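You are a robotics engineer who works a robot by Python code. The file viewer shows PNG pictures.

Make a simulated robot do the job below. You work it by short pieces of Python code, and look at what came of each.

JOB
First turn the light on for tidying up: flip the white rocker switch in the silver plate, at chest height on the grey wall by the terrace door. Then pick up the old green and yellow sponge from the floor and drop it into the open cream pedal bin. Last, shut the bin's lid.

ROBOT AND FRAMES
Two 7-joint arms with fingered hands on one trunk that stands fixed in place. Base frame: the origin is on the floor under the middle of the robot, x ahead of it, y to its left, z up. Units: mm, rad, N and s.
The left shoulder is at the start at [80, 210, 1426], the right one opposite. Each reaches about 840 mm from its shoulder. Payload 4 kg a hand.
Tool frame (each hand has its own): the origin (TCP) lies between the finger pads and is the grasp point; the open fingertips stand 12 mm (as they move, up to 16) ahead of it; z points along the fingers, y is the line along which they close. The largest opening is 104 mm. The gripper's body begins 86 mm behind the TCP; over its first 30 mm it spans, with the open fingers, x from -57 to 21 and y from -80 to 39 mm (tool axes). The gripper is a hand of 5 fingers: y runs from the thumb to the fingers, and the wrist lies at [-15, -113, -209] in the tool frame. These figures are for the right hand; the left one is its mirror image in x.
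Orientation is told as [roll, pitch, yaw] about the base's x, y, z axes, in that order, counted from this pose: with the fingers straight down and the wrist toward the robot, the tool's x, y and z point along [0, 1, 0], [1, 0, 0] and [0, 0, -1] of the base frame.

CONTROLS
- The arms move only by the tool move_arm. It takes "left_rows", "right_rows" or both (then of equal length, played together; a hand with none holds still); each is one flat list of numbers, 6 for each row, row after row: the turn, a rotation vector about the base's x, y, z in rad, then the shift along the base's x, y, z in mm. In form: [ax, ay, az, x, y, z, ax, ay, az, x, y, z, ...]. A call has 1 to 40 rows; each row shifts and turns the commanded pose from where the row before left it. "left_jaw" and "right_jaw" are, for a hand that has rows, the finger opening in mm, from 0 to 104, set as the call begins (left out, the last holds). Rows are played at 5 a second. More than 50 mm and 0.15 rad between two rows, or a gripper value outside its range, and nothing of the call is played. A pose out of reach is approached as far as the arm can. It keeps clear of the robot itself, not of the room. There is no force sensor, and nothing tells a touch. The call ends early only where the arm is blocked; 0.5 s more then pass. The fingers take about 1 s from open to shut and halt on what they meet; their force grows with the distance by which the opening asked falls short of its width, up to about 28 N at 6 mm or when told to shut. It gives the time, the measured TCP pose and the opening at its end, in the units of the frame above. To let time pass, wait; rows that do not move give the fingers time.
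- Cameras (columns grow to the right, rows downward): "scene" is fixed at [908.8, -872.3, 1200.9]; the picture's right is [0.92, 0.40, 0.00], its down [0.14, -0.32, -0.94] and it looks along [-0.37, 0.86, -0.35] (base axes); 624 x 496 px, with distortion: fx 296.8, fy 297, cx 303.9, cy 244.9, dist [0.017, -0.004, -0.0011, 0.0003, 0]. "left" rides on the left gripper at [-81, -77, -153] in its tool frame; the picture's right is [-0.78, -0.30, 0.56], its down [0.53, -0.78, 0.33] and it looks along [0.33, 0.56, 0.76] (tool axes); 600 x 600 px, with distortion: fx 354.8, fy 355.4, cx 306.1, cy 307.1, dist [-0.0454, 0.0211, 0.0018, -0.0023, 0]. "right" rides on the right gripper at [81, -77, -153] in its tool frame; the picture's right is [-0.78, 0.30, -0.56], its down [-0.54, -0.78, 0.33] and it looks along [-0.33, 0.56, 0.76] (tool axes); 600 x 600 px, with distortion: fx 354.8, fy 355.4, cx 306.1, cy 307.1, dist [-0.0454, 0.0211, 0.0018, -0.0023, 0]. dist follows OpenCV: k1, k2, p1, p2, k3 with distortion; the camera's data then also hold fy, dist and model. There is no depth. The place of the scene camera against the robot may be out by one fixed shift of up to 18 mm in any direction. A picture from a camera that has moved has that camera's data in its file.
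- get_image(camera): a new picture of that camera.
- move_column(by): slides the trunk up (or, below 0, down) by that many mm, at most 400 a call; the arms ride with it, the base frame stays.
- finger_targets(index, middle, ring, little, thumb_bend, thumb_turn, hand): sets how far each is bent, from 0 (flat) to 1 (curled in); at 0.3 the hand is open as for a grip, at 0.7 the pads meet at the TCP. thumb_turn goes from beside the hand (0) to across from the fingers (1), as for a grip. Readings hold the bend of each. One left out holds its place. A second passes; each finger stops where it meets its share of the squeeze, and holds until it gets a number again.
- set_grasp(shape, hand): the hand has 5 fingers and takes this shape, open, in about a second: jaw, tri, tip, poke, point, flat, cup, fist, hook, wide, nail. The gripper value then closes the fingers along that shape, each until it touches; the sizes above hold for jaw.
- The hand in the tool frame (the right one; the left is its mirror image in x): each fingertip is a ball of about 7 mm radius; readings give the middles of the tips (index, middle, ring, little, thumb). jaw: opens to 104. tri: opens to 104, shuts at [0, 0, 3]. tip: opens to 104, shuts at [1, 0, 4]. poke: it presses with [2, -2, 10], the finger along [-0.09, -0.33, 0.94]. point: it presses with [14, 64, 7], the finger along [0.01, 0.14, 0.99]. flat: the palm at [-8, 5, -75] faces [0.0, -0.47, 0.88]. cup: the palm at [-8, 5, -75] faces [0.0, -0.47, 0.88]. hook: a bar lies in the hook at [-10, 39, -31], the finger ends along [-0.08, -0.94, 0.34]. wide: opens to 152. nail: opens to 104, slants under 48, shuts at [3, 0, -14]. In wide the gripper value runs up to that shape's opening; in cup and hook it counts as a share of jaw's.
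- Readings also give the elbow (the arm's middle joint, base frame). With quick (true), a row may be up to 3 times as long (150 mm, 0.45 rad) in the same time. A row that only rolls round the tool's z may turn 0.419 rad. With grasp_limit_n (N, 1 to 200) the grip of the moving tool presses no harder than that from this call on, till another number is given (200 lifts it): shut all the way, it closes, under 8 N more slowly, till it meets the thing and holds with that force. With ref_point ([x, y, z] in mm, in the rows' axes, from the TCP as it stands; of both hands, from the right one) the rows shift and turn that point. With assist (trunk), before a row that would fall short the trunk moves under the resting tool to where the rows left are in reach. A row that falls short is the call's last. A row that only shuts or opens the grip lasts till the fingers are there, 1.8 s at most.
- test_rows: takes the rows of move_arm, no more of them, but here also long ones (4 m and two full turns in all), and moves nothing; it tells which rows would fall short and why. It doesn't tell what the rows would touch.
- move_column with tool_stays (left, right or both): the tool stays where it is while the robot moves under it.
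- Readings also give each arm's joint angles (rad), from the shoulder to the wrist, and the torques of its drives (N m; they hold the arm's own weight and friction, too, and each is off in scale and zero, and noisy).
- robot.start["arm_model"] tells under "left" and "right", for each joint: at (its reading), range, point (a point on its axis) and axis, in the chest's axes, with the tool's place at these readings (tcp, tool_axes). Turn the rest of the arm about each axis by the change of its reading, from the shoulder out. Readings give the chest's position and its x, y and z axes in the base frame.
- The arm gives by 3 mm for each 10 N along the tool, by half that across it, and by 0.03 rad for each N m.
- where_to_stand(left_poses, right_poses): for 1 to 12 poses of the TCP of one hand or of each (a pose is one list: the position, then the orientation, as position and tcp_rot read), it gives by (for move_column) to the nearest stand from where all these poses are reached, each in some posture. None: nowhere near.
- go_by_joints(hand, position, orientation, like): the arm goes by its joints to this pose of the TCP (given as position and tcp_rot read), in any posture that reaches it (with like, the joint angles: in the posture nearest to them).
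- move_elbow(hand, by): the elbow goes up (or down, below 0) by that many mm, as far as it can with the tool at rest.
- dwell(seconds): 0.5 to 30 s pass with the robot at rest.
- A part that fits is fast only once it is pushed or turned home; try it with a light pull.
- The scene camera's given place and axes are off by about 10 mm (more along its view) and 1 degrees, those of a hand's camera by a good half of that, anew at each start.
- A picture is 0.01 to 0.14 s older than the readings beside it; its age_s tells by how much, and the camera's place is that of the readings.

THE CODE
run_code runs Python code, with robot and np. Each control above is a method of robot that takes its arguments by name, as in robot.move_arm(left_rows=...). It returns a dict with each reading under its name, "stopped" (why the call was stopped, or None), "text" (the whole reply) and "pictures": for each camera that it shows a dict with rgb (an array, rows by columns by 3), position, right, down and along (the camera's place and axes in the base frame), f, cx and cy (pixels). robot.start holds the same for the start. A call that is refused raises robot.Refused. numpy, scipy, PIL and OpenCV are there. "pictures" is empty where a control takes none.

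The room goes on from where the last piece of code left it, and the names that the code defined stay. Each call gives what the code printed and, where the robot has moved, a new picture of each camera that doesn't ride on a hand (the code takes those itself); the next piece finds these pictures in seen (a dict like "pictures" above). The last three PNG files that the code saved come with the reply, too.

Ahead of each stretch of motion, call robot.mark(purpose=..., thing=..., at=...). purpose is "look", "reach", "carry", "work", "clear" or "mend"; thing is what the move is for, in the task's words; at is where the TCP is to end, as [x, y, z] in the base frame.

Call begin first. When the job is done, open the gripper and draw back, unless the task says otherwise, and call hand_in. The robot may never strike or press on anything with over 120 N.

Request:
begin()

```text
The code runs in /workdir/runs/start0.
t: 0.0
left_position: [271.6, 527.7, 1348.8]
left_tcp_rot: [-0.001, 0.002, 0.0]
left_opening: 103.4
left_shape: jaw
left_bend: [0.3, 0.3, 0.3, 0.3, 0.3, 0.97]
left_fingertips: [[-5.6, 57.9, 2.6], [10.8, 59.0, 3.8], [28.3, 59.5, 0.1], [42.9, 56.9, -18.8], [0.2, -58.7, 2.5]]
left_joint angles: [1.794, 1.215, -0.569, 1.703, 1.457, -1.95, -0.309]
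left_joint torques: [-0.15, 10.26, 3.6, 0.49, 0.18, 0.8, 0.0]
left_elbow: [10.3, 476.3, 1303.0]
right_position: [464.3, -96.0, 1379.2]
right_tcp_rot: [0.0, 0.004, -0.001]
right_opening: 103.6
right_shape: jaw
right_bend: [0.3, 0.3, 0.3, 0.3, 0.3, 0.97]
right_fingertips: [[5.4, 58.8, 3.2], [-12.2, 58.9, 4.3], [-27.8, 59.1, -0.1], [-43.5, 56.9, -19.2], [-0.4, -58.7, 1.9]]
right_joint angles: [0.618, 1.81, -1.1, 1.857, -1.826, 1.742, -1.95]
right_joint torques: [-0.06, 10.58, 3.52, -1.25, -0.94, -0.39, 0.04]
right_elbow: [309.1, -393.0, 1490.6]
trunk travel left (down, up): [-801.0, 39.0]
chest position: [2.5, 1.2, 1426.4]
chest axes: [[1.0, 0.0004, -0.0018], [-0.0004, 1.0, -0.001], [0.0018, 0.001, 1.0]]
at 0 s; pictures: scene
```

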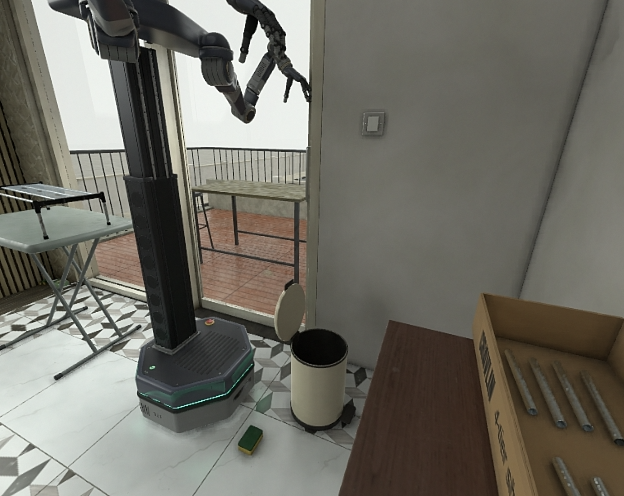

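```python
from PIL import Image
import json
print(robot.start.keys())
print(robot.start["arm_model"])
def save(p,name,scale=1):
    im=Image.fromarray(p['rgb'])
    if scale!=1: im=im.resize((im.width*scale,im.height*scale),Image.LANCZOS)
    im.save(name)
P={}
for c in ['left','right','scene']:
    r=robot.get_image(camera=c)
    p=r['pictures'][c]; P[c]=p
    print({k:v for k,v in p.items() if k!='rgb'})
    save(p,c+'0.png',2 if c=='scene' else 1)
```

```text
dict_keys(['stopped', 'text', 't', 'left_position', 'left_tcp_rot', 'left_opening', 'left_shape', 'left_bend', 'left_fingertips', 'left_joint angles', 'left_joint torques', 'left_elbow', 'right_position', 'right_tcp_rot', 'right_opening', 'right_shape', 'right_bend', 'right_fingertips', 'right_joint angles', 'right_joint torques', 'right_elbow', 'trunk travel left (down, up)', 'chest position', 'chest axes', 'pictures', 'arm_model'])
{'left': {'at': [1.79507, 1.2144, -0.56898, 1.70344, 1.45787, -1.95006, -0.30805], 'range': [[-1.8675, 1.8675], [-1.15192, 2.16421], [-2.56563, 2.56563], [0.03491, 2.56563], [-2.86234, 2.86234], [-2.00713, 2.00713], [-3.00197, 3.00197]], 'point': [[77.4, 208.5, 70.4], [77.5, 208.6, 0.4], [58.8, 290.9, -30.9], [6.0, 474.7, -119.9], [55.2, 482.5, -35.4], [153.5, 539.8, 133.9], [195.8, 539.9, 78.1]], 'axis': [[-0.0018, -0.001, 1.0], [0.975, 0.2224, 0.0019], [0.2078, -0.9141, 0.3483], [0.864, 0.0046, -0.5034], [-0.482, -0.2811, -0.8299], [0.2418, -0.953, 0.1823], [-0.6038, -0.0007, 0.7971]], 'slides': [False, False, False, False, False, False, False], 'tcp': [267.5, 525.0, -75.0], 'tool_axes': [[-0.0001, 1.0, 0.0008], [1.0, 0.0001, 0.0025], [0.0025, 0.0008, -1.0]]}, 'right': {'at': [0.61854, 1.81026, -1.09956, 1.8572, -1.82649, 1.74254, -1.94988], 'range': [[-1.8675, 1.8675], [-1.15192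, 2.16421], [-2.56563, 2.56563], [0.03491, 2.56563], [-2.86234, 2.86234], [-2.00713, 2.00713], [-3.00197, 3.00197]], 'point': [[77.4, -211.5, 70.0], [77.5, -211.4, 0.0], [148.7, -262.1, 21.5], [306.2, -396.2, 62.6], [306.6, -302.0, 89.8], [344.8, -115.4, 162.7], [387.1, -115.3, 106.9]], 'axis': [[0.0018, 0.001, -1.0], [-0.5799, -0.8147, -0.0018], [0.791, -0.5636, 0.238], [-0.437, -0.2482, 0.8645], [0.1872, 0.915, 0.3573], [-0.7407, 0.3704, -0.5605], [0.6038, 0.001, -0.7972]], 'slides': [False, False, False, False, False, False, False], 'tcp': [458.8, -100.1, -46.2], 'tool_axes': [[-0.0003, 1.0, 0.001], [1.0, 0.0003, 0.0025], [0.0025, 0.001, -1.0]]}}
{'position': array([ 196.5,  448. , 1503.6]), 'right': array([-0.2959, -0.7769, -0.5557]), 'down': array([-0.777 ,  0.5341, -0.333 ]), 'along': array([ 0.5555,  0.3334, -0.7618]), 'f': 354.8, 'cx': 306.1, 'cy': 307.1, 'fy': 355.4, 'dist': array([-0.0454,  0.0211,  0.0018, -0.0023,  0.    ]), 'model': 'radial', 'age_s': 0.018}
{'position': array([ 388.8,  -17.1, 1532.1]), 'right': array([ 0.2979, -0.7754,  0.5568]), 'down': array([-0.777 , -0.5358, -0.3304]), 'along': array([ 0.5546, -0.3343, -0.762 ]), 'f': 354.8, 'cx': 306.1, 'cy': 307.1, 'fy': 355.4, 'dist': array([-0.0454,  0.0211,  0.0018, -0.0023,  0.    ]), 'model': 'radial', 'age_s': 0.024}
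{'position': array([ 908.8, -872.3, 1200.9]), 'right': array([0.9185, 0.3955, 0.    ]), 'down': array([ 0.1395, -0.324 , -0.9357]), 'along': array([-0.3701,  0.8594, -0.3528]), 'f': 296.8, 'cx': 303.9, 'cy': 244.9, 'fy': 297.0, 'dist': array([ 0.017 , -0.004 , -0.0011,  0.0003,  0.    ]), 'model': 'radial', 'age_s': 0.095}
at 0 s; pictures: left0.png, right0.png, scene0.png
```

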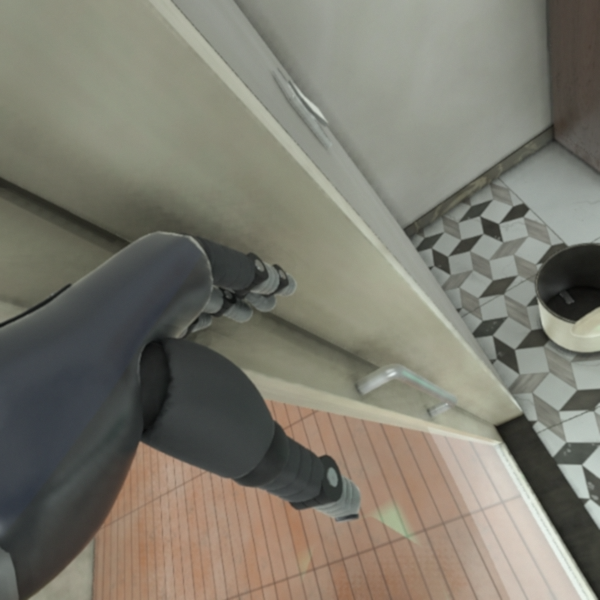

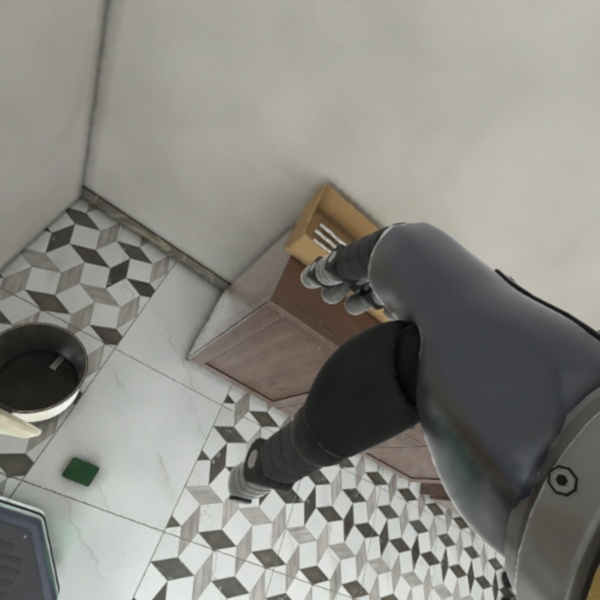

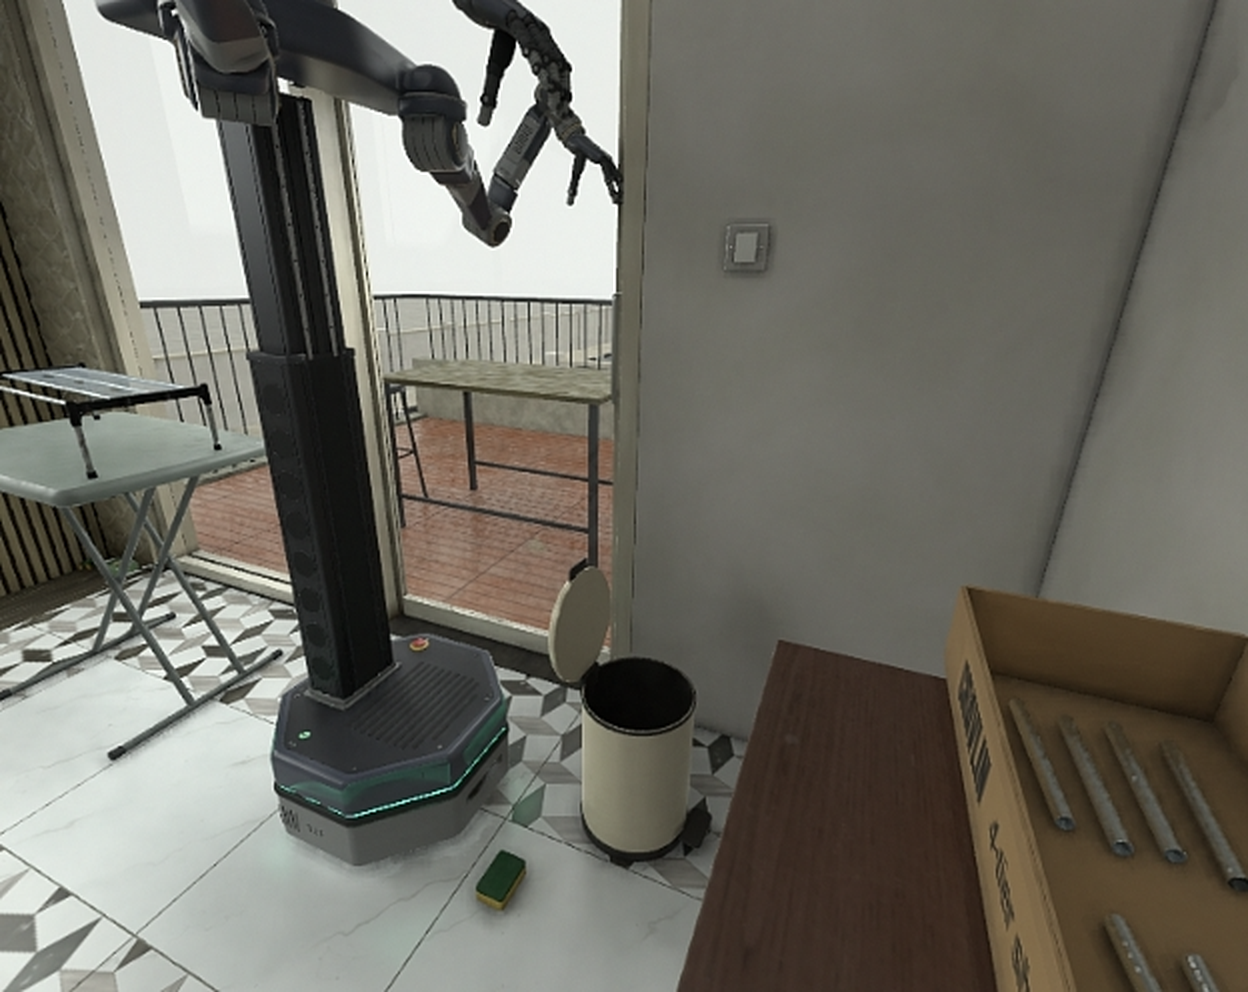

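```python
import cv2
from scipy.spatial.transform import Rotation as R
np.set_printoptions(precision=3,suppress=True,linewidth=150)
def KD(p): return np.array([[p['f'],0,p['cx']],[0,p.get('fy',p['f']),p['cy']],[0,0,1.]]),np.array(p['dist'],float)
def RM(p): return np.array([p['right'],p['down'],p['along']])
def ray(p,u,v):
    K,D=KD(p)
    x=cv2.undistortPoints(np.array([[[u,v]]],float),K,D)[0,0]
    d=RM(p).T@np.array([x[0],x[1],1.]); return np.array(p['position'],float),d/np.linalg.norm(d)
def onplane(p,u,v,ax=2,val=0):
    o,d=ray(p,u,v); return o+d*(val-o[ax])/d[ax]
def proj(p,X):
    K,D=KD(p); X=np.atleast_2d(np.array(X,float))
    c=(X-p['position'])@RM(p).T
    return cv2.projectPoints(c,np.zeros(3),np.zeros(3),K,D)[0][:,0]
def tri(*obs):
    A=np.zeros((3,3));b=np.zeros(3);rs=[]
    for p,u,v in obs:
        o,d=ray(p,u,v);M=np.eye(3)-np.outer(d,d);A+=M;b+=M@o;rs.append((o,M))
    X=np.linalg.solve(A,b)
    return X,[round(float(np.linalg.norm(M@(X-o))),1) for o,M in rs]
def crop(p,x0,y0,x1,y1,s,name,gain=1,grid=10):
    im=np.clip(p['rgb'][y0:y1,x0:x1].astype(float)*gain,0,255).astype(np.uint8)
    im=cv2.resize(im,None,fx=s,fy=s,interpolation=cv2.INTER_CUBIC)
    for x in range((x0//grid+1)*grid,x1,grid):
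        X=int((x-x0+.5)*s); cv2.line(im,(X,0),(X,8),(255,0,0),1); cv2.putText(im,str(x),(X-12,20),0,0.35,(255,0,0),1)
    for y in range((y0//grid+1)*grid,y1,grid):
        Y=int((y-y0+.5)*s); cv2.line(im,(0,Y),(8,Y),(255,0,0),1); cv2.putText(im,str(y),(10,Y+4),0,0.35,(255,0,0),1)
    Image.fromarray(im).save(name)
crop(P['scene'],345,95,405,155,14,'a.png',1.4)
crop(P['left'],260,50,360,160,8,'b.png',1.2)
crop(P['scene'],220,265,380,470,5,'c.png',1.3)
```

```text
at 0 s; pictures: a.png, b.png, c.png
```

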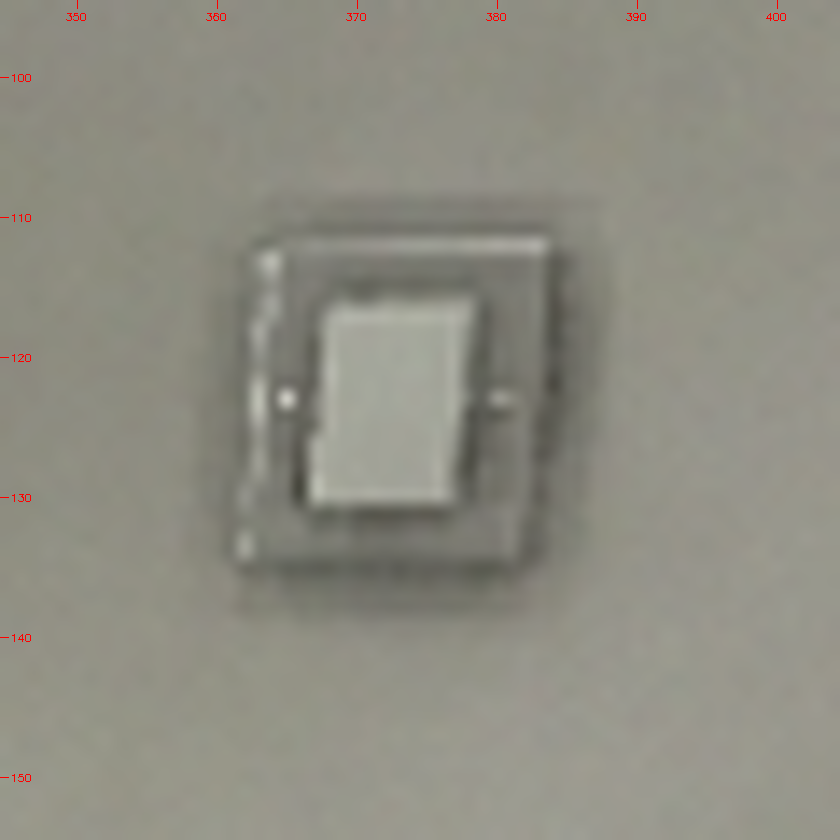

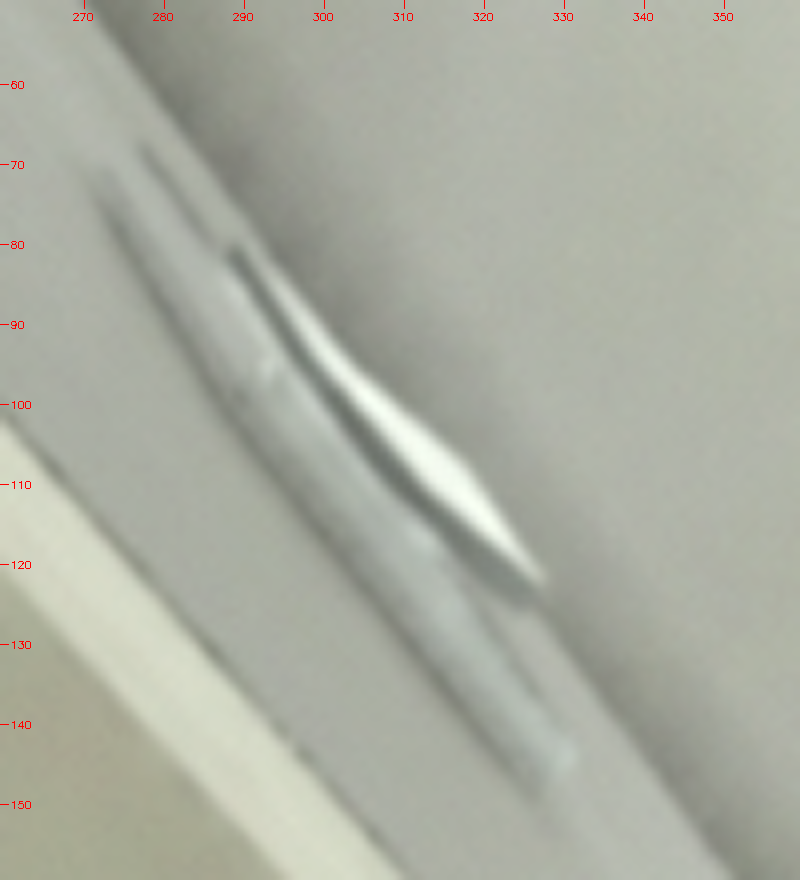

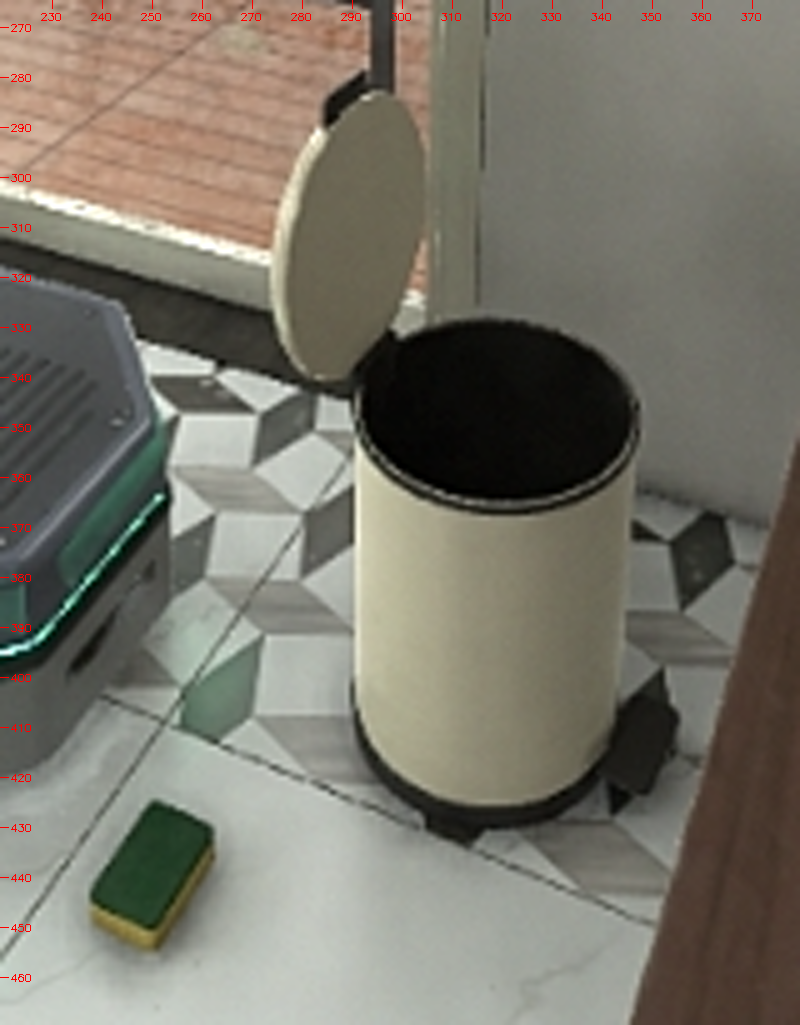

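```python
S,L,Rr=P['scene'],P['left'],P['right']
print('rocker bl',tri((S,366.7,130.4),(L,327.5,122)))
print('rocker br',tri((S,376.7,130.4),(L,318,108)))
print('rocker tl',tri((S,367.8,116.2),(L,299,93.5)))
print('rocker tr',tri((S,378.4,116),(L,290,79)))
print('left screw',tri((S,365,123),(L,313,116)), tri((S,365,123),(L,293,95)))
print('plate tl',tri((S,363.5,112),(L,290,99)))
print('plate bl',tri((S,361.8,134.8),(L,330,146)))
for uv in [(350,365),(373,369),(316,359)]: print('wall floor',onplane(S,*uv))
for uv in [(405,228),(522,414),(553,138),(412,237)]: print('L floor',onplane(L,*uv))
for uv in [(83,195),(2,268),(220,288)]: print('R floor',onplane(Rr,*uv))
crop(Rr,0,300,140,510,5,'a.png',1.3)
crop(L,480,220,600,370,7,'b.png',1.3)
```

```text
rocker bl (array([ 627.522,  448.742, 1213.97 ]), [6.4, 6.4])
rocker br (array([ 668.318,  448.579, 1213.731]), [6.2, 6.2])
rocker tl (array([ 625.821,  456.721, 1268.983]), [7.0, 7.0])
rocker tr (array([ 668.609,  456.167, 1268.691]), [6.8, 6.8])
left screw (array([ 615.523,  458.769, 1242.259]), [5.8, 5.8]) (array([ 622.315,  462.06 , 1257.218]), [22.4, 22.4])
plate tl (array([ 603.632,  467.784, 1284.674]), [5.7, 5.7])
plate bl (array([ 605.756,  463.286, 1197.472]), [7.4, 7.4])
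wall floor [626.883 426.179   0.   ]
wall floor [749.121 446.974   0.   ]
wall floor [437.735 394.922   0.   ]
L floor [1349.642  439.141    0.   ]
L floor [363.44  465.436   0.   ]
L floor [1289.051 -284.665    0.   ]
L floor [1278.717  436.154    0.   ]
R floor [1319.928  486.76     0.   ]
R floor [873.955 492.622   0.   ]
R floor [1301.9   -220.916    0.   ]
at 0 s; pictures: a.png, b.png
```

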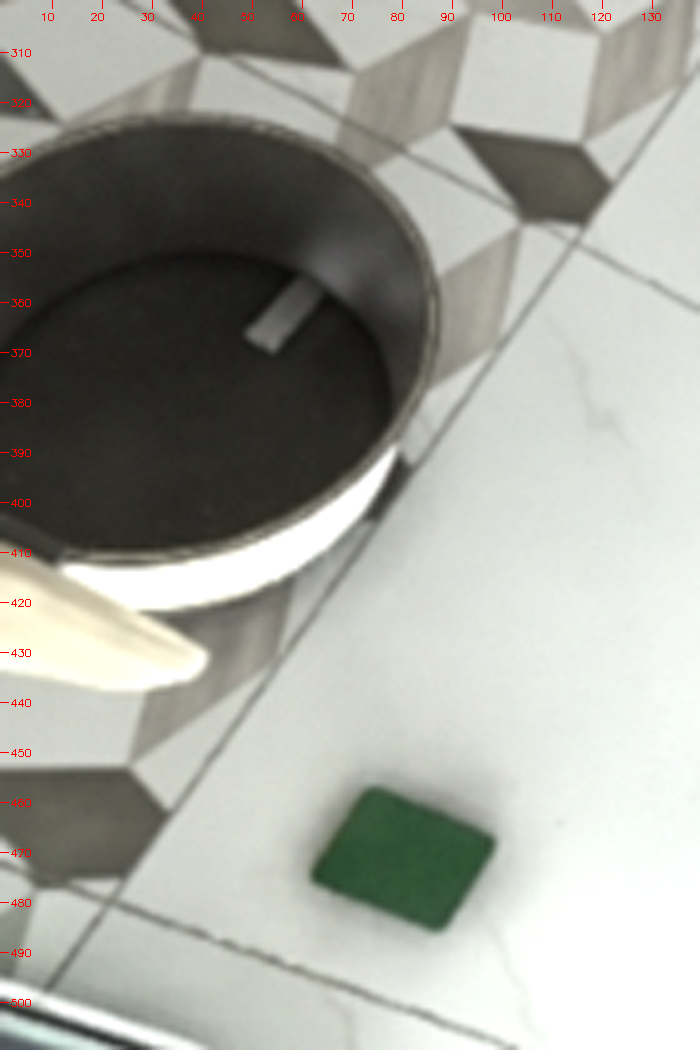

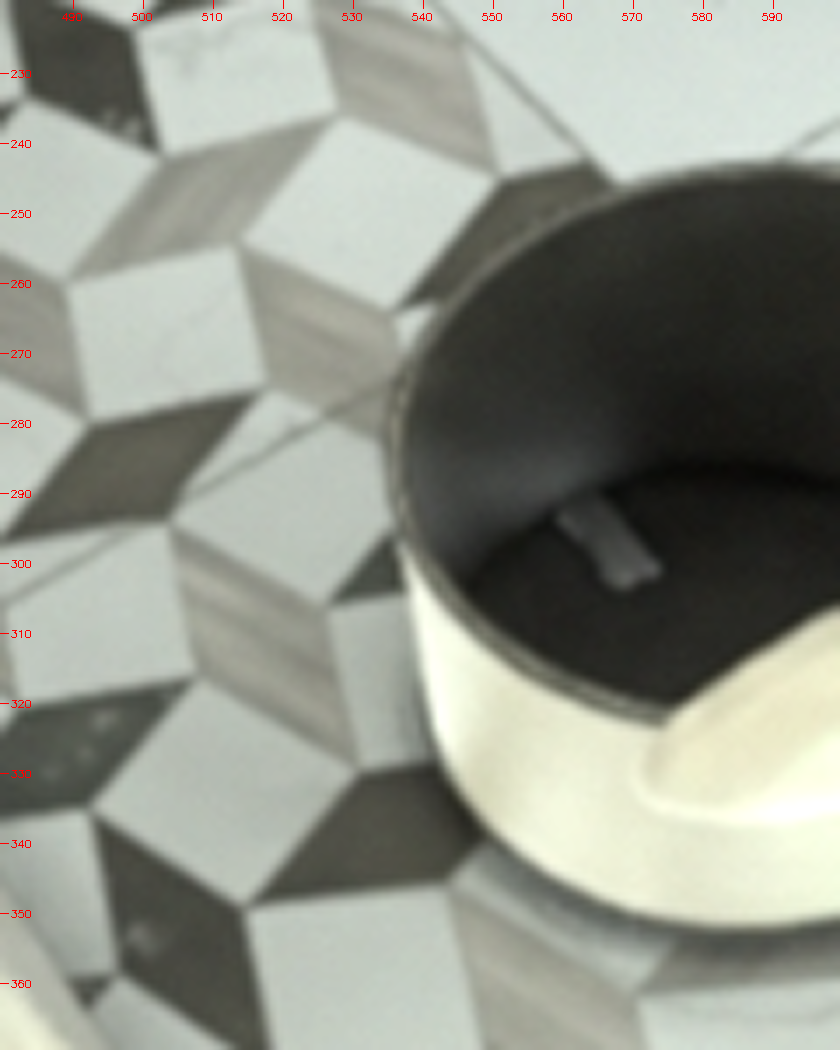

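```python
print('sponge')
for a,b in [((250.5,424.3),(61.5,475)),((262.5,429.5),(74,456)),((250.5,450.5),(99.5,468)),((237.5,444.5),(88,486.5))]:
    print(tri((S,*a),(Rr,*b)), onplane(S,*a,2,30), onplane(Rr,*b,2,30))
print('floor joint', tri((S,253,409),(Rr,22,480)), onplane(S,253,409), onplane(Rr,22,480))
from scipy.optimize import least_squares
rimS=[(290.5,347),(300,360.5),(320,367),(340,361),(347.5,348),(340,335),(318,328.3),(300,332)]
rimR=[(0,334),(20,325),(42,322.3),(60,325),(78,337),(87.5,362),(79,388),(60,403),(40,410.5),(20,412)]
rimL=[(535,283),(541,265),(560,249),(588,242.5),(540,303),(555,316),(573,323)]
for nm,p,pts in [('S',S,rimS),('R',Rr,rimR),('L',L,rimL)]:
    for z in [300,340,380]:
        Q=np.array([onplane(p,u,v,2,z) for u,v in pts])
        f=least_squares(lambda c:np.hypot(Q[:,0]-c[0],Q[:,1]-c[1])-c[2],[600,150,100])
        print(nm,z,f.x,np.abs(f.fun).max())
for uv in [(290,405),(312,429.5),(342,415)]: print(onplane(S,*uv))
print('base')
for uv in [(176,432),(228,416),(253,385),(141,415)]: print(onplane(S,*uv))
for uv in [(0,497),(45,515),(60,599)]: print(onplane(Rr,*uv,2,250))
print('cabinet', onplane(Rr,190,358,2,0), tri((S,390,321),(Rr,268,298)))
```

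```text
sponge
(array([340.018, -86.444,   7.169]), [22.3, 22.3]) [ 332.466 -113.366   30.   ] [358.868 -72.899  30.   ]
(array([402.204, -87.194,   9.21 ]), [23.3, 23.3]) [ 392.013 -113.673   30.   ] [421.09  -73.355  30.   ]
(array([ 399.435, -180.611,    1.517]), [21.3, 21.3]) [ 394.001 -208.357   30.   ] [ 416.468 -165.62    30.   ]
(array([ 336.72 , -179.982,    0.113]), [21.7, 21.7]) [ 332.923 -208.5     30.   ] [ 355.124 -164.399   30.   ]
floor joint (array([290.102,   6.838, -26.874]), [21.5, 21.5]) [285.935 -23.836   0.   ] [309.303  18.342   0.   ]
S 300 [536.787 162.701 128.542] 2.4905924090849396
S 340 [553.304 116.747 122.834] 2.380009954444162
S 380 [569.822  70.793 117.127] 2.2694272529240465
R 300 [583.603 155.974 127.005] 2.54612017796525
R 340 [577.279 150.355 122.882] 2.463460650570113
R 380 [570.955 144.736 118.759] 2.380801141354084
L 300 [573.461 108.118 130.119] 1.4245601148938647
L 340 [560.933 119.413 125.794] 1.3772168052064728
L 380 [548.405 130.709 121.47 ] 1.3298734090188304
[434.407  63.317   0.   ]
[575.264  -9.743   0.   ]
[674.315 109.467   0.   ]
base
[  44.104 -249.21     0.   ]
[201.622 -99.252   0.   ]
[209.948  95.548   0.   ]
[-164.454 -249.127    0.   ]
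[274.021  31.947 250.   ]
[267.765 -85.266 250.   ]
[ 116.933 -228.56   250.   ]
cabinet [ 922.191 -259.25     0.   ] (array([ 870.937, -237.279,  787.636]), [12.9, 12.9])
at 0 s; pictures: none, as the robot has not moved
```

```python
AM=robot.start['arm_model']
R0=np.array([[0,1,0],[1,0,0],[0,0,-1.]]).T  # columns tool axes
def rot2M(rpy): return R.from_euler('xyz',rpy).as_matrix()@R0
def M2rot(M): return R.from_matrix(M@R0.T).as_euler('xyz')
def fk(h,q,chest=np.array([2.5,1.2,1426.4])):
    m=AM[h]; T=np.eye(3); t=np.zeros(3); pts=[]
    for i in range(7):
        p=np.array(m['point'][i]); a=np.array(m['axis'][i]); a=a/np.linalg.norm(a)
        pts.append(T@p+t+chest)
        Ri=R.from_rotvec(a*(q[i]-m['at'][i])).as_matrix()
        t=T@(p-Ri@p)+t; T=T@Ri
    return T@np.array(m['tcp'])+t+chest, T@np.array(m['tool_axes']).T, np.array(pts)
def ik(h,pos,M,q0,chest=np.array([2.5,1.2,1426.4]),w=0.5):
    rg=np.array(AM[h]['range']); q0=np.clip(q0,rg[:,0]+1e-3,rg[:,1]-1e-3)
    def f(q):
        p,Mm,_=fk(h,q,chest)
        return np.r_[p-pos,300*R.from_matrix(Mm@M.T).as_rotvec(),w*(q-q0)]
    s=least_squares(f,q0,bounds=(rg[:,0],rg[:,1]))
    return s.x,np.linalg.norm(s.fun[:6])
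def frame(z,yhint):
    z=np.array(z,float);z/=np.linalg.norm(z); y=np.array(yhint,float); y-=z*(y@z); y/=np.linalg.norm(y)
    return np.array([np.cross(y,z),y,z]).T
def rows_between(p0,M0,p1,M1,n=None,ds=45,da=0.13):
    rv=R.from_matrix(M1@M0.T).as_rotvec(); d=np.array(p1,float)-p0
    if n is None: n=int(max(1,np.ceil(np.linalg.norm(d)/ds),np.ceil(np.linalg.norm(rv)/da)))
    return [list(np.r_[rv/n,d/n]) for i in range(n)]
def flat(rows): return [float(x) for r in rows for x in r]
st=robot.start
p0=np.array(st['left_position']);M0=rot2M(st['left_tcp_rot']);q0=np.array(st['left_joint angles'])
print(fk('left',q0)[0],p0)
tgt=np.array([647,440,1222.])
for yaw in [45,55,65,80]:
  for pit in [0,-20]:
    for roll in [0,-45,45]:
        a=np.radians(yaw);b=np.radians(pit)
        z=np.array([np.cos(a)*np.cos(b),np.sin(a)*np.cos(b),np.sin(b)])
        M=R.from_rotvec(z*np.radians(roll)).as_matrix()@frame(z,[0,0,1])
        q,e=ik('left',tgt,M,q0)
        _,_,pts=fk('left',q)
        print(yaw,pit,roll,round(e,1),q.round(2),'elb',pts[3].round(),'wr',pts[5].round(),'fing',(M@[0.09,-0.33,0.94]).round(2),'ang',round(np.linalg.norm(R.from_matrix(M@M0.T).as_rotvec()),2))
```

```text
[ 270.278  526.322 1351.501] [ 271.6  527.7 1348.8]
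45 0 0 0.0 [ 0.58  0.54 -0.7   0.88  0.99  1.13 -0.82] elb [ 193.  298. 1162.] wr [ 488.  303. 1109.] fing [ 0.6   0.73 -0.33] ang 1.72
45 0 -45 0.0 [ 0.23  0.7  -0.42  0.66  1.35  1.45 -0.34] elb [ 253.  258. 1186.] wr [ 548.  243. 1131.] fing [ 0.78  0.54 -0.3 ] ang 2.1
45 0 45 0.0 [ 0.99  0.47 -0.93  1.2   0.66  0.53 -1.22] elb [ 136.  323. 1154.] wr [ 435.  356. 1152.] fing [ 0.45  0.87 -0.17] ang 1.57
45 -20 0 0.0 [ 0.91  1.07 -1.82  1.25 -0.82 -1.41  2.02] elb [ 228.  431. 1287.] wr [ 470.  284. 1187.] fing [ 0.48  0.61 -0.63] ang 1.43
45 -20 -45 0.0 [ 0.61  1.04 -1.55  1.01 -0.56 -1.71  2.55] elb [ 280.  375. 1275.] wr [ 535.  230. 1208.] fing [ 0.67  0.43 -0.6 ] ang 1.91
45 -20 45 0.0 [ 0.45  0.36 -0.09  1.45  0.15 -0.11 -0.85] elb [ 157.  249. 1139.] wr [ 427.  348. 1228.] fing [ 0.37  0.79 -0.48] ang 1.22
55 0 0 0.0 [ 0.41  0.61 -0.6   0.76  1.09  1.29 -0.96] elb [ 221.  284. 1172.] wr [ 515.  277. 1109.] fing [ 0.47  0.82 -0.33] ang 1.79
55 0 -45 0.0 [ 0.11  0.88 -0.38  0.34  1.44  1.64 -0.3 ] elb [ 298.  241. 1222.] wr [ 584.  229. 1131.] fing [ 0.68  0.67 -0.3 ] ang 2.2
55 0 45 0.0 [ 0.75  0.43 -0.7   1.18  0.88  0.6  -1.58] elb [ 153.  295. 1148.] wr [ 453.  321. 1152.] fing [ 0.3   0.94 -0.17] ang 1.58
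55 -20 0 0.0 [ 0.75  1.08 -1.78  1.13 -0.69 -1.58  1.96] elb [ 261.  407. 1290.] wr [ 500.  256. 1187.] fing [ 0.37  0.68 -0.63] ang 1.52
55 -20 -45 0.0 [ 0.44  1.11 -1.55  0.78 -0.4  -1.82  2.59] elb [ 315.  342. 1293.] wr [ 573.  214. 1208.] fing [ 0.59  0.54 -0.6 ] ang 2.03
55 -20 45 0.0 [ 1.09  1.01 -1.69  1.42 -0.82 -0.97  1.14] elb [ 181.  446. 1270.] wr [ 446.  312. 1228.] fing [ 0.23  0.85 -0.48] ang 1.23
65 0 0 0.0 [ 0.27  0.72 -0.52  0.56  1.18  1.46 -1.05] elb [ 256.  269. 1190.] wr [ 545.  257. 1109.] fing [ 0.32  0.89 -0.33] ang 1.87
65 0 -45 14.0 [ 0.04  1.08 -1.95  0.03 -0.01 -1.79  2.91] elb [ 347.  239. 1291.] wr [ 606.  220. 1140.] fing [ 0.55  0.78 -0.3 ] ang 2.31
65 0 45 0.0 [ 0.79  1.17 -2.08  1.11 -0.79 -1.49  1.41] elb [ 265.  422. 1320.] wr [ 476.  289. 1152.] fing [ 0.13  0.98 -0.17] ang 1.6
65 -20 0 0.0 [ 0.59  1.11 -1.75  0.96 -0.56 -1.72  1.94] elb [ 294.  377. 1298.] wr [ 534.  233. 1187.] fing [ 0.24  0.74 -0.63] ang 1.62
65 -20 -45 0.0 [ 0.23  1.18 -1.61  0.44 -0.16 -1.85  2.65] elb [ 346.  292. 1314.] wr [ 614.  204. 1208.] fing [ 0.48  0.64 -0.6 ] ang 2.16
65 -20 45 0.0 [ 0.93  1.08 -1.72  1.35 -0.68 -1.24  1.13] elb [ 222.  436. 1289.] wr [ 471.  279. 1228.] fing [ 0.08  0.87 -0.48] ang 1.27
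80 0 0 5.8 [ 0.07  1.03 -2.1   0.03 -0.14 -1.74  2.14] elb [ 340.  245. 1280.] wr [ 589.  236. 1112.] fing [ 0.07  0.94 -0.33] ang 2.0
80 0 -45 54.5 [ 0.03  1.11 -1.86  0.03 -0.01 -1.92  2.79] elb [ 351.  237. 1300.] wr [ 617.  215. 1160.] fing [ 0.33  0.9  -0.3 ] ang 2.48
80 0 45 0.0 [ 0.58  1.15 -1.99  0.91 -0.59 -1.64  1.28] elb [ 302.  378. 1314.] wr [ 521.  250. 1152.] fing [-0.13  0.98 -0.17] ang 1.66
80 -20 0 0.0 [ 0.31  1.16 -1.76  0.57 -0.29 -1.82  1.96] elb [ 338.  313. 1312.] wr [ 591.  211. 1187.] fing [ 0.05  0.77 -0.63] ang 1.79
80 -20 -45 27.9 [ 0.    1.22 -1.76  0.03  0.16 -1.84  2.64] elb [ 363.  231. 1328.] wr [ 643.  203. 1220.] fing [ 0.3   0.74 -0.6 ] ang 2.37
80 -20 45 0.0 [ 0.69  1.15 -1.72  1.14 -0.48 -1.52  1.14] elb [ 280.  401. 1309.] wr [ 519.  239. 1228.] fing [-0.15  0.86 -0.48] ang 1.35
at 0 s; pictures: none, as the robot has not moved
```

```python
from scipy.interpolate import CubicSpline, PchipInterpolator
from scipy.spatial.transform import Slerp
def poses_to_rows(ps,Ms):
    rows=[]
    for i in range(1,len(ps)):
        rows.append(list(np.r_[R.from_matrix(Ms[i]@Ms[i-1].T).as_rotvec(),np.array(ps[i])-ps[i-1]]))
    return rows
def bez(C,t):
    C=[np.array(c,float) for c in C]
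    while len(C)>1: C=[(1-t)*a+t*b for a,b in zip(C[:-1],C[1:])]
    return C[0]
def path(C,Ma,Mb,n,rot=(0,1),ease=0.5):
    tt=np.linspace(0,1,400);B=np.array([bez(C,t) for t in tt]);s=np.r_[0,np.cumsum(np.linalg.norm(np.diff(B,axis=0),axis=1))]
    u=np.linspace(0,1,n+1); u=(1-ease)*u+ease*(3*u**2-2*u**3)
    ps=[bez(C,np.interp(x*s[-1],s,tt)) for x in u] if s[-1]>1e-6 else [B[0]]*(n+1)
    rv=R.from_matrix(Mb@Ma.T).as_rotvec()
    Ms=[R.from_rotvec(rv*np.clip((x-rot[0])/(rot[1]-rot[0]),0,1)).as_matrix()@Ma for x in u]
    return ps,Ms
def chk(rows):
    a=np.array(rows);print('n',len(a),'max step',np.linalg.norm(a[:,3:],axis=1).max().round(1),'max turn',np.linalg.norm(a[:,:3],axis=1).max().round(3))
z=np.array([0.22,0.975,0]);z/=np.linalg.norm(z)
Mp=R.from_rotvec(z*np.radians(72)).as_matrix()@frame(z,[0,0,1])
print(Mp.T, Mp@[0.09,-0.33,0.94])
ps,Ms=path([p0,[262,340,1340],[420,290,1260],[615,325,1228]],M0,Mp,16)
rowsA=poses_to_rows(ps,Ms);chk(rowsA)
q=q0
box=np.array([[x,y,zz] for x in(-23,58) for y in(-55,41) for zz in(-129,10)])
for p,M in zip(ps,Ms):
    q,e=ik('left',p,M,q);_,_,pts=fk('left',q)
    B=box@M.T+p
    m=np.max(np.minimum(B[:,0]-360,B[:,1]-460))
    print(p.round(),round(e,1),q.round(2),pts[3].round(),pts[5].round(),'clear',round(-m))
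print(robot.test_rows(left_rows=flat(rowsA+rows_between(ps[-1],Mp,[647,450,1222],Mp)))['text'])
```

```text
[[-0.301  0.068  0.951]
 [ 0.928 -0.209  0.309]
 [ 0.22   0.975 -0.   ]] [-0.126  0.992 -0.016]
n 16 max step 38.2 max turn 0.123
[ 272.  528. 1349.] 0.0 [ 1.79  1.21 -0.58  1.7   1.45 -1.95 -0.31] [   9.  476. 1306.] [ 159.  543. 1558.] clear 47
[ 271.  510. 1348.] 0.0 [ 1.81  1.18 -0.57  1.82  1.44 -1.94 -0.27] [   6.  471. 1298.] [ 155.  513. 1556.] clear 48
[ 272.  487. 1346.] 0.0 [ 1.82  1.15 -0.57  1.96  1.42 -1.93 -0.21] [   4.  466. 1290.] [ 152.  475. 1551.] clear 46
[ 276.  460. 1342.] 0.0 [ 1.82  1.12 -0.58  2.12  1.38 -1.91 -0.14] [   4.  462. 1282.] [ 151.  430. 1543.] clear 42
[ 285.  431. 1336.] 0.0 [ 1.8   1.11 -0.61  2.28  1.31 -1.9  -0.05] [  10.  462. 1279.] [ 155.  381. 1529.] clear 35
[ 300.  401. 1327.] 0.0 [ 1.73  1.11 -0.7   2.43  1.17 -1.88  0.07] [  26.  467. 1281.] [ 165.  332. 1511.] clear 21
[ 322.  375. 1317.] 0.0 [ 1.59  1.15 -0.88  2.54  0.91 -1.89  0.22] [  59.  478. 1292.] [ 181.  285. 1487.] clear 31
[ 349.  353. 1304.] 0.0 [ 1.4   1.19 -1.17  2.56  0.56 -1.93  0.38] [ 108.  485. 1308.] [ 204.  243. 1459.] clear 56
[ 381.  336. 1291.] 0.0 [ 1.22  1.22 -1.45  2.5   0.25 -1.97  0.51] [ 159.  481. 1322.] [ 232.  208. 1427.] clear 73
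[ 416.  325. 1279.] 0.0 [ 1.07  1.24 -1.64  2.37  0.04 -1.99  0.58] [ 199.  469. 1331.] [ 263.  182. 1393.] clear 87
[ 451.  318. 1267.] 0.0 [ 0.95  1.25 -1.75  2.22 -0.09 -1.97  0.61] [ 230.  454. 1337.] [ 296.  162. 1360.] clear 97
[ 485.  315. 1257.] 0.0 [ 0.86  1.26 -1.83  2.06 -0.18 -1.94  0.63] [ 253.  440. 1340.] [ 329.  149. 1327.] clear 104
[ 518.  315. 1248.] 0.0 [ 0.78  1.26 -1.88  1.9  -0.25 -1.9   0.65] [ 272.  425. 1342.] [ 361.  142. 1296.] clear 108
[ 548.  316. 1241.] 0.0 [ 0.71  1.26 -1.92  1.74 -0.3  -1.86  0.66] [ 287.  411. 1342.] [ 391.  139. 1267.] clear 110
[ 575.  319. 1235.] 0.0 [ 0.65  1.26 -1.96  1.59 -0.33 -1.81  0.68] [ 299.  398. 1342.] [ 418.  140. 1243.] clear 111
[ 597.  322. 1231.] 0.0 [ 0.59  1.25 -1.98  1.46 -0.36 -1.77  0.69] [ 308.  385. 1340.] [ 441.  142. 1223.] clear 110
[ 615.  325. 1228.] 0.0 [ 0.55  1.24 -2.    1.35 -0.39 -1.74  0.7 ] [ 315.  375. 1338.] [ 459.  146. 1207.] clear 110
left hand would fall short: row 6, 7, 8, 9, 10, 11, 12, 13 (row 6: the arm would meet the robot's body; short by 12.0 mm and 0.035 rad; another posture of the arm reaches the last pose; with assist the robot looks for a place from which the rows are in reach)
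left fingertips at the last pose, as now bent (base frame): [[703.0, 439.0, 1235.0], [699.0, 441.0, 1252.0], [694.0, 438.0, 1268.0], [682.0, 421.0, 1282.0], [592.0, 463.0, 1205.0]]
at 0 s; pictures: scene
```

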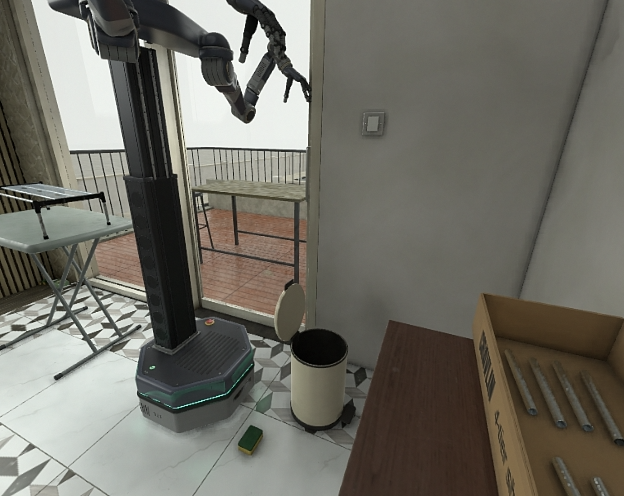

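```python
def tryp(C,rot,n=16,verbose=False):
    ps,Ms=path(C,M0,Mp,n,rot=rot,ease=0.3)
    rows=poses_to_rows(ps,Ms);chk(rows)
    q=q0;cl=[];Q=[]
    for p,M in zip(ps,Ms):
        q,e=ik('left',p,M,q);_,_,pts=fk('left',q)
        B=box@M.T+p
        cl.append(round(-np.max(np.minimum(B[:,0]-360,B[:,1]-460))));Q.append(q)
        if verbose: print(p.round(),round(e,1),q.round(2),pts[3].round(),pts[5].round())
    print(cl,np.max(Q,0).round(2),np.min(Q,0).round(2))
    print(robot.test_rows(left_rows=flat(rows+rows_between(ps[-1],Mp,[647,450,1222],Mp)))['text'].split('\n')[0])
    return rows
r1=tryp([p0,[268,340,1320],[380,340,1260],[625,335,1228]],(0.3,1),18,True)
r2=tryp([p0,[268,340,1260],[380,340,1180],[625,335,1228]],(0.25,1),18)
r3=tryp([p0,[268,340,1349],[380,340,1300],[625,335,1228]],(0.35,1),20)
```

```text
n 18 max step 31.1 max turn 0.143
[ 272.  528. 1349.] 0.0 [ 1.79  1.21 -0.58  1.7   1.45 -1.95 -0.31] [   9.  476. 1306.] [ 159.  543. 1558.]
[ 272.  508. 1345.] 0.0 [ 1.8   1.19 -0.58  1.78  1.46 -1.96 -0.25] [   9.  473. 1299.] [ 159.  523. 1555.]
[ 273.  485. 1341.] 0.0 [ 1.8   1.16 -0.58  1.86  1.47 -1.96 -0.18] [   9.  469. 1292.] [ 160.  501. 1551.]
[ 276.  462. 1336.] 0.0 [ 1.79  1.14 -0.59  1.95  1.48 -1.96 -0.11] [  12.  466. 1285.] [ 163.  477. 1545.]
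[ 283.  437. 1328.] 0.0 [ 1.77  1.11 -0.61  2.03  1.48 -1.96 -0.03] [  17.  464. 1279.] [ 170.  452. 1538.]
[ 294.  413. 1320.] 0.0 [ 1.74  1.09 -0.64  2.11  1.45 -1.94  0.06] [  26.  463. 1274.] [ 181.  428. 1529.]
[ 311.  391. 1309.] 0.0 [ 1.68  1.07 -0.7   2.18  1.38 -1.91  0.13] [  39.  463. 1270.] [ 197.  401. 1518.]
[ 333.  374. 1299.] 0.0 [ 1.61  1.07 -0.8   2.29  1.19 -1.86  0.2 ] [  55.  466. 1271.] [ 211.  355. 1503.]
[ 359.  361. 1288.] 0.0 [ 1.52  1.08 -0.96  2.36  0.94 -1.81  0.27] [  77.  470. 1275.] [ 230.  315. 1483.]
[ 388.  352. 1278.] 0.0 [ 1.41  1.1  -1.14  2.37  0.67 -1.78  0.34] [ 104.  473. 1283.] [ 251.  279. 1459.]
[ 417.  347. 1269.] 0.0 [ 1.3   1.12 -1.32  2.34  0.4  -1.76  0.41] [ 134.  473. 1292.] [ 275.  248. 1433.]
[ 446.  343. 1261.] 0.0 [ 1.19  1.14 -1.48  2.26  0.18 -1.76  0.47] [ 163.  470. 1301.] [ 299.  222. 1405.]
[ 476.  340. 1254.] 0.0 [ 1.08  1.16 -1.6   2.15  0.01 -1.75  0.51] [ 192.  462. 1308.] [ 324.  201. 1375.]
[ 504.  338. 1248.] 0.0 [ 0.99  1.17 -1.68  2.03 -0.13 -1.75  0.54] [ 217.  452. 1314.] [ 350.  184. 1344.]
[ 532.  337. 1243.] 0.0 [ 0.89  1.18 -1.75  1.89 -0.23 -1.74  0.57] [ 240.  440. 1318.] [ 375.  172. 1313.]
[ 558.  336. 1238.] 0.0 [ 0.81  1.19 -1.81  1.75 -0.32 -1.73  0.59] [ 259.  426. 1320.] [ 401.  163. 1284.]
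[ 582.  336. 1234.] 0.0 [ 0.73  1.19 -1.85  1.6  -0.39 -1.71  0.61] [ 277.  411. 1321.] [ 425.  158. 1256.]
[ 605.  335. 1231.] 0.0 [ 0.65  1.19 -1.88  1.46 -0.44 -1.69  0.63] [ 291.  396. 1321.] [ 448.  156. 1230.]
[ 625.  335. 1228.] 0.0 [ 0.58  1.18 -1.91  1.32 -0.48 -1.66  0.65] [ 303.  380. 1320.] [ 469.  156. 1207.]
[47, 47, 46, 42, 36, 24, 11, 27, 40, 50, 58, 65, 71, 76, 81, 86, 91, 96, 100] [ 1.8   1.21 -0.58  2.37  1.48 -1.66  0.65] [ 0.58  1.07 -1.91  1.32 -0.48 -1.96 -0.31]
every row is in reach
n 18 max step 32.2 max turn 0.134
[47, 47, 46, 43, 38, 29, 15, 21, 37, 48, 58, 65, 71, 77, 82, 87, 92, 96, 100] [ 1.81  1.21 -0.58  2.46  1.45 -1.54  0.48] [ 0.63  0.75 -1.67  1.32 -0.76 -1.95 -0.31]
every row is in reach
n 20 max step 28.1 max turn 0.139
[47, 47, 46, 43, 38, 29, 16, 19, 33, 43, 51, 57, 63, 68, 73, 78, 83, 87, 92, 96, 100] [ 1.79  1.3  -0.57  2.3   1.51 -1.69  0.71] [ 0.56  1.16 -1.99  1.32 -0.39 -1.97 -0.31]
every row is in reach
at 0 s; pictures: scene
```

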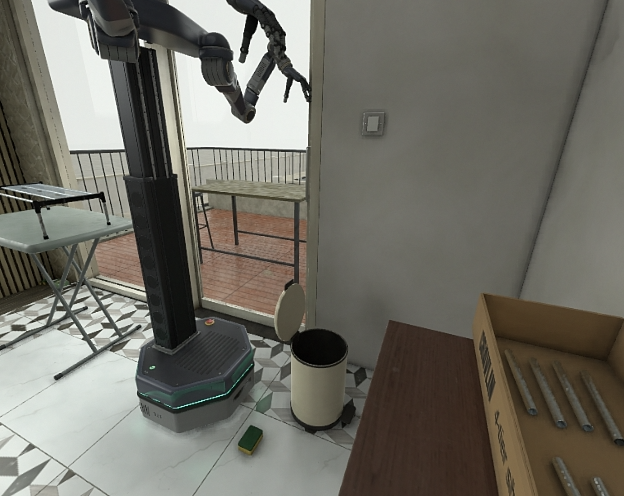

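```python
crop(S,280,40,340,200,6,'a.png',1.3)
for uv in [(150,0),(300,174),(400,283),(520,415)]:
    o,d=ray(L,*uv); print(uv,[ (o+d*(x-o[0])/d[0]).round() for x in (340,365,390)])
for uv in [(311,50),(310.5,100),(308.5,200),(324,50),(322,150)]:
    print(uv,onplane(S,*uv,1,460),onplane(S,*uv,1,480))
r4=tryp([p0,[260,290,1310],[360,320,1250],[625,335,1228]],(0.35,1),20,True)
```

```text
(150, 0) [array([ 340.,  470., 1481.]), array([ 365.,  473., 1477.]), array([ 390.,  477., 1473.])]
(300, 174) [array([ 340.,  472., 1398.]), array([ 365.,  477., 1380.]), array([ 390.,  481., 1362.])]
(400, 283) [array([ 340.,  472., 1263.]), array([ 365.,  477., 1222.]), array([ 390.,  481., 1180.])]
(520, 415) [array([340., 470., 209.]), array([365., 473., -16.]), array([ 390.,  477., -242.])]
(311, 50) [ 366.793  460.    1516.802] [ 358.657  480.    1521.545]
(310.5, 100) [ 366.274  460.    1332.466] [ 358.129  480.    1334.441]
(308.5, 200) [359.61  460.    892.805] [351.365 480.    888.18 ]
(324, 50) [ 423.768  460.    1511.795] [ 416.487  480.    1516.462]
(322, 150) [ 424.45   460.    1127.086] [ 417.18   480.    1125.978]
n 20 max step 29.8 max turn 0.139
[ 272.  528. 1349.] 0.0 [ 1.79  1.21 -0.58  1.7   1.45 -1.95 -0.31] [   9.  476. 1306.] [ 159.  543. 1558.]
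[ 271.  509. 1346.] 0.0 [ 1.8   1.19 -0.58  1.77  1.46 -1.96 -0.26] [   8.  472. 1299.] [ 158.  524. 1555.]
[ 271.  488. 1342.] 0.0 [ 1.8   1.16 -0.58  1.86  1.48 -1.97 -0.19] [   8.  469. 1292.] [ 158.  503. 1551.]
[ 271.  465. 1337.] 0.0 [ 1.8   1.14 -0.58  1.94  1.49 -1.97 -0.12] [   9.  466. 1286.] [ 158.  480. 1546.]
[ 274.  441. 1331.] 0.0 [ 1.8   1.11 -0.59  2.03  1.5  -1.97 -0.05] [  11.  463. 1279.] [ 161.  456. 1540.]
[ 278.  416. 1324.] 0.0 [ 1.78  1.09 -0.61  2.11  1.5  -1.97  0.04] [  16.  461. 1274.] [ 165.  431. 1533.]
[ 286.  391. 1315.] 0.0 [ 1.75  1.07 -0.64  2.19  1.48 -1.96  0.12] [  24.  460. 1269.] [ 173.  406. 1524.]
[ 300.  368. 1305.] 0.0 [ 1.7   1.05 -0.69  2.25  1.42 -1.93  0.21] [  36.  460. 1265.] [ 187.  383. 1514.]
[ 319.  350. 1294.] 0.0 [ 1.62  1.05 -0.78  2.34  1.27 -1.89  0.28] [  53.  462. 1266.] [ 201.  347. 1501.]
[ 343.  337. 1283.] 0.0 [ 1.52  1.07 -0.93  2.41  1.03 -1.85  0.35] [  76.  468. 1273.] [ 218.  307. 1483.]
[ 370.  330. 1273.] 0.0 [ 1.41  1.1  -1.12  2.42  0.76 -1.82  0.43] [ 104.  473. 1283.] [ 238.  272. 1463.]
[ 399.  326. 1264.] 0.0 [ 1.3   1.13 -1.3   2.39  0.51 -1.81  0.49] [ 134.  474. 1294.] [ 260.  243. 1440.]
[ 427.  325. 1257.] 0.0 [ 1.19  1.16 -1.45  2.32  0.3  -1.8   0.54] [ 163.  472. 1305.] [ 283.  219. 1415.]
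[ 456.  325. 1251.] 0.0 [ 1.09  1.18 -1.57  2.22  0.12 -1.8   0.57] [ 190.  466. 1314.] [ 307.  199. 1388.]
[ 484.  326. 1246.] 0.0 [ 1.    1.2  -1.67  2.11 -0.01 -1.79  0.6 ] [ 214.  457. 1322.] [ 331.  183. 1360.]
[ 511.  328. 1241.] 0.0 [ 0.92  1.22 -1.74  1.99 -0.12 -1.78  0.62] [ 236.  447. 1327.] [ 356.  171. 1332.]
[ 537.  329. 1237.] 0.0 [ 0.84  1.23 -1.81  1.86 -0.2  -1.77  0.63] [ 255.  435. 1331.] [ 380.  162. 1304.]
[ 561.  331. 1234.] 0.0 [ 0.77  1.23 -1.86  1.72 -0.28 -1.75  0.65] [ 272.  421. 1334.] [ 404.  157. 1277.]
[ 585.  333. 1232.] 0.0 [ 0.7   1.23 -1.9   1.59 -0.33 -1.73  0.66] [ 287.  407. 1335.] [ 427.  155. 1252.]
[ 606.  334. 1230.] 0.0 [ 0.63  1.23 -1.93  1.45 -0.38 -1.71  0.67] [ 300.  393. 1334.] [ 449.  154. 1228.]
[ 625.  335. 1228.] 0.0 [ 0.57  1.22 -1.96  1.32 -0.42 -1.68  0.69] [ 310.  378. 1332.] [ 469.  156. 1207.]
[47, 48, 48, 47, 45, 41, 32, 34, 52, 64, 72, 77, 81, 83, 85, 88, 90, 92, 95, 97, 100] [ 1.8   1.23 -0.58  2.42  1.5  -1.68  0.69] [ 0.57  1.05 -1.96  1.32 -0.42 -1.97 -0.31]
every row is in reach
at 0 s; pictures: scene, a.png
```

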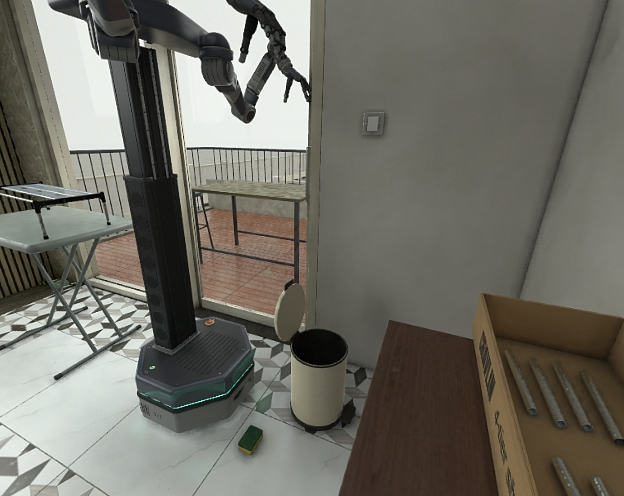

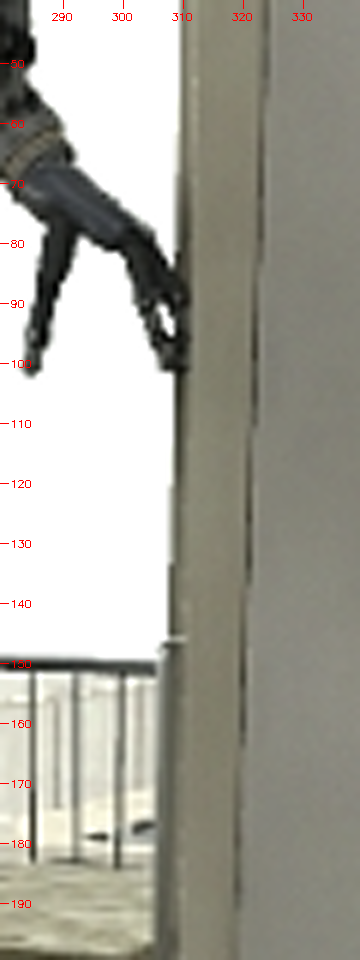

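```python
robot.mark(purpose="reach",thing="white rocker switch",at=[625,335,1228])
r=robot.set_grasp(shape="poke",hand="left")
print(r['left_fingertips'],r['left_opening'])
r=robot.move_arm(left_rows=flat(r4))
print(r['text'])
L1=robot.get_image(camera='left')['pictures']['left'];save(L1,'a.png',2)
```

```text
[[-1.8, 7.0, 5.1], [9.1, -3.8, -41.6], [25.2, -6.9, -49.4], [39.1, -8.3, -56.3], [-11.4, 1.4, -38.5]] 0.0
t: 6.8
left_position: [623.7, 333.9, 1229.4]
left_tcp_rot: [1.573, -0.311, -0.221]
left_opening: 0.0
left_shape: poke
left_bend: [0.71, 0.93, 0.95, 0.96, 1.0, 1.0]
left_fingertips: [[-3.4, 0.3, 2.9], [9.0, -3.2, -47.2], [24.7, -7.0, -54.9], [37.2, -9.5, -62.3], [-6.0, -2.9, -40.5]]
left_joint angles: [0.565, 1.251, -1.995, 1.342, -0.387, -1.709, 0.705]
left_joint torques: [0.24, 11.96, 4.13, 0.54, -1.32, -0.6, 0.03]
left_elbow: [311.8, 379.7, 1338.3]
right_position: [463.9, -97.5, 1378.7]
right_tcp_rot: [0.0, 0.004, -0.001]
right_opening: 103.6
right_shape: jaw
right_bend: [0.3, 0.3, 0.3, 0.3, 0.3, 0.97]
right_fingertips: [[5.4, 58.8, 3.2], [-12.2, 58.9, 4.3], [-27.8, 59.1, -0.1], [-43.5, 56.9, -19.2], [-0.4, -58.7, 1.9]]
right_joint angles: [0.62, 1.812, -1.098, 1.862, -1.824, 1.745, -1.946]
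right_joint torques: [-0.05, 10.68, 3.77, -1.01, -0.92, -0.34, 0.1]
right_elbow: [307.8, -392.0, 1490.5]
left joints allow a turn about the tool's z of: [2.443, -1.396]
trunk travel left (down, up): [-801.0, 39.0]
chest position: [4.2, -0.8, 1426.9]
chest axes: [[1.0, 0.0, -0.0031], [0.0, 1.0, -0.0001], [0.0031, 0.0001, 1.0]]
at 7 s; pictures: scene, a.png
```

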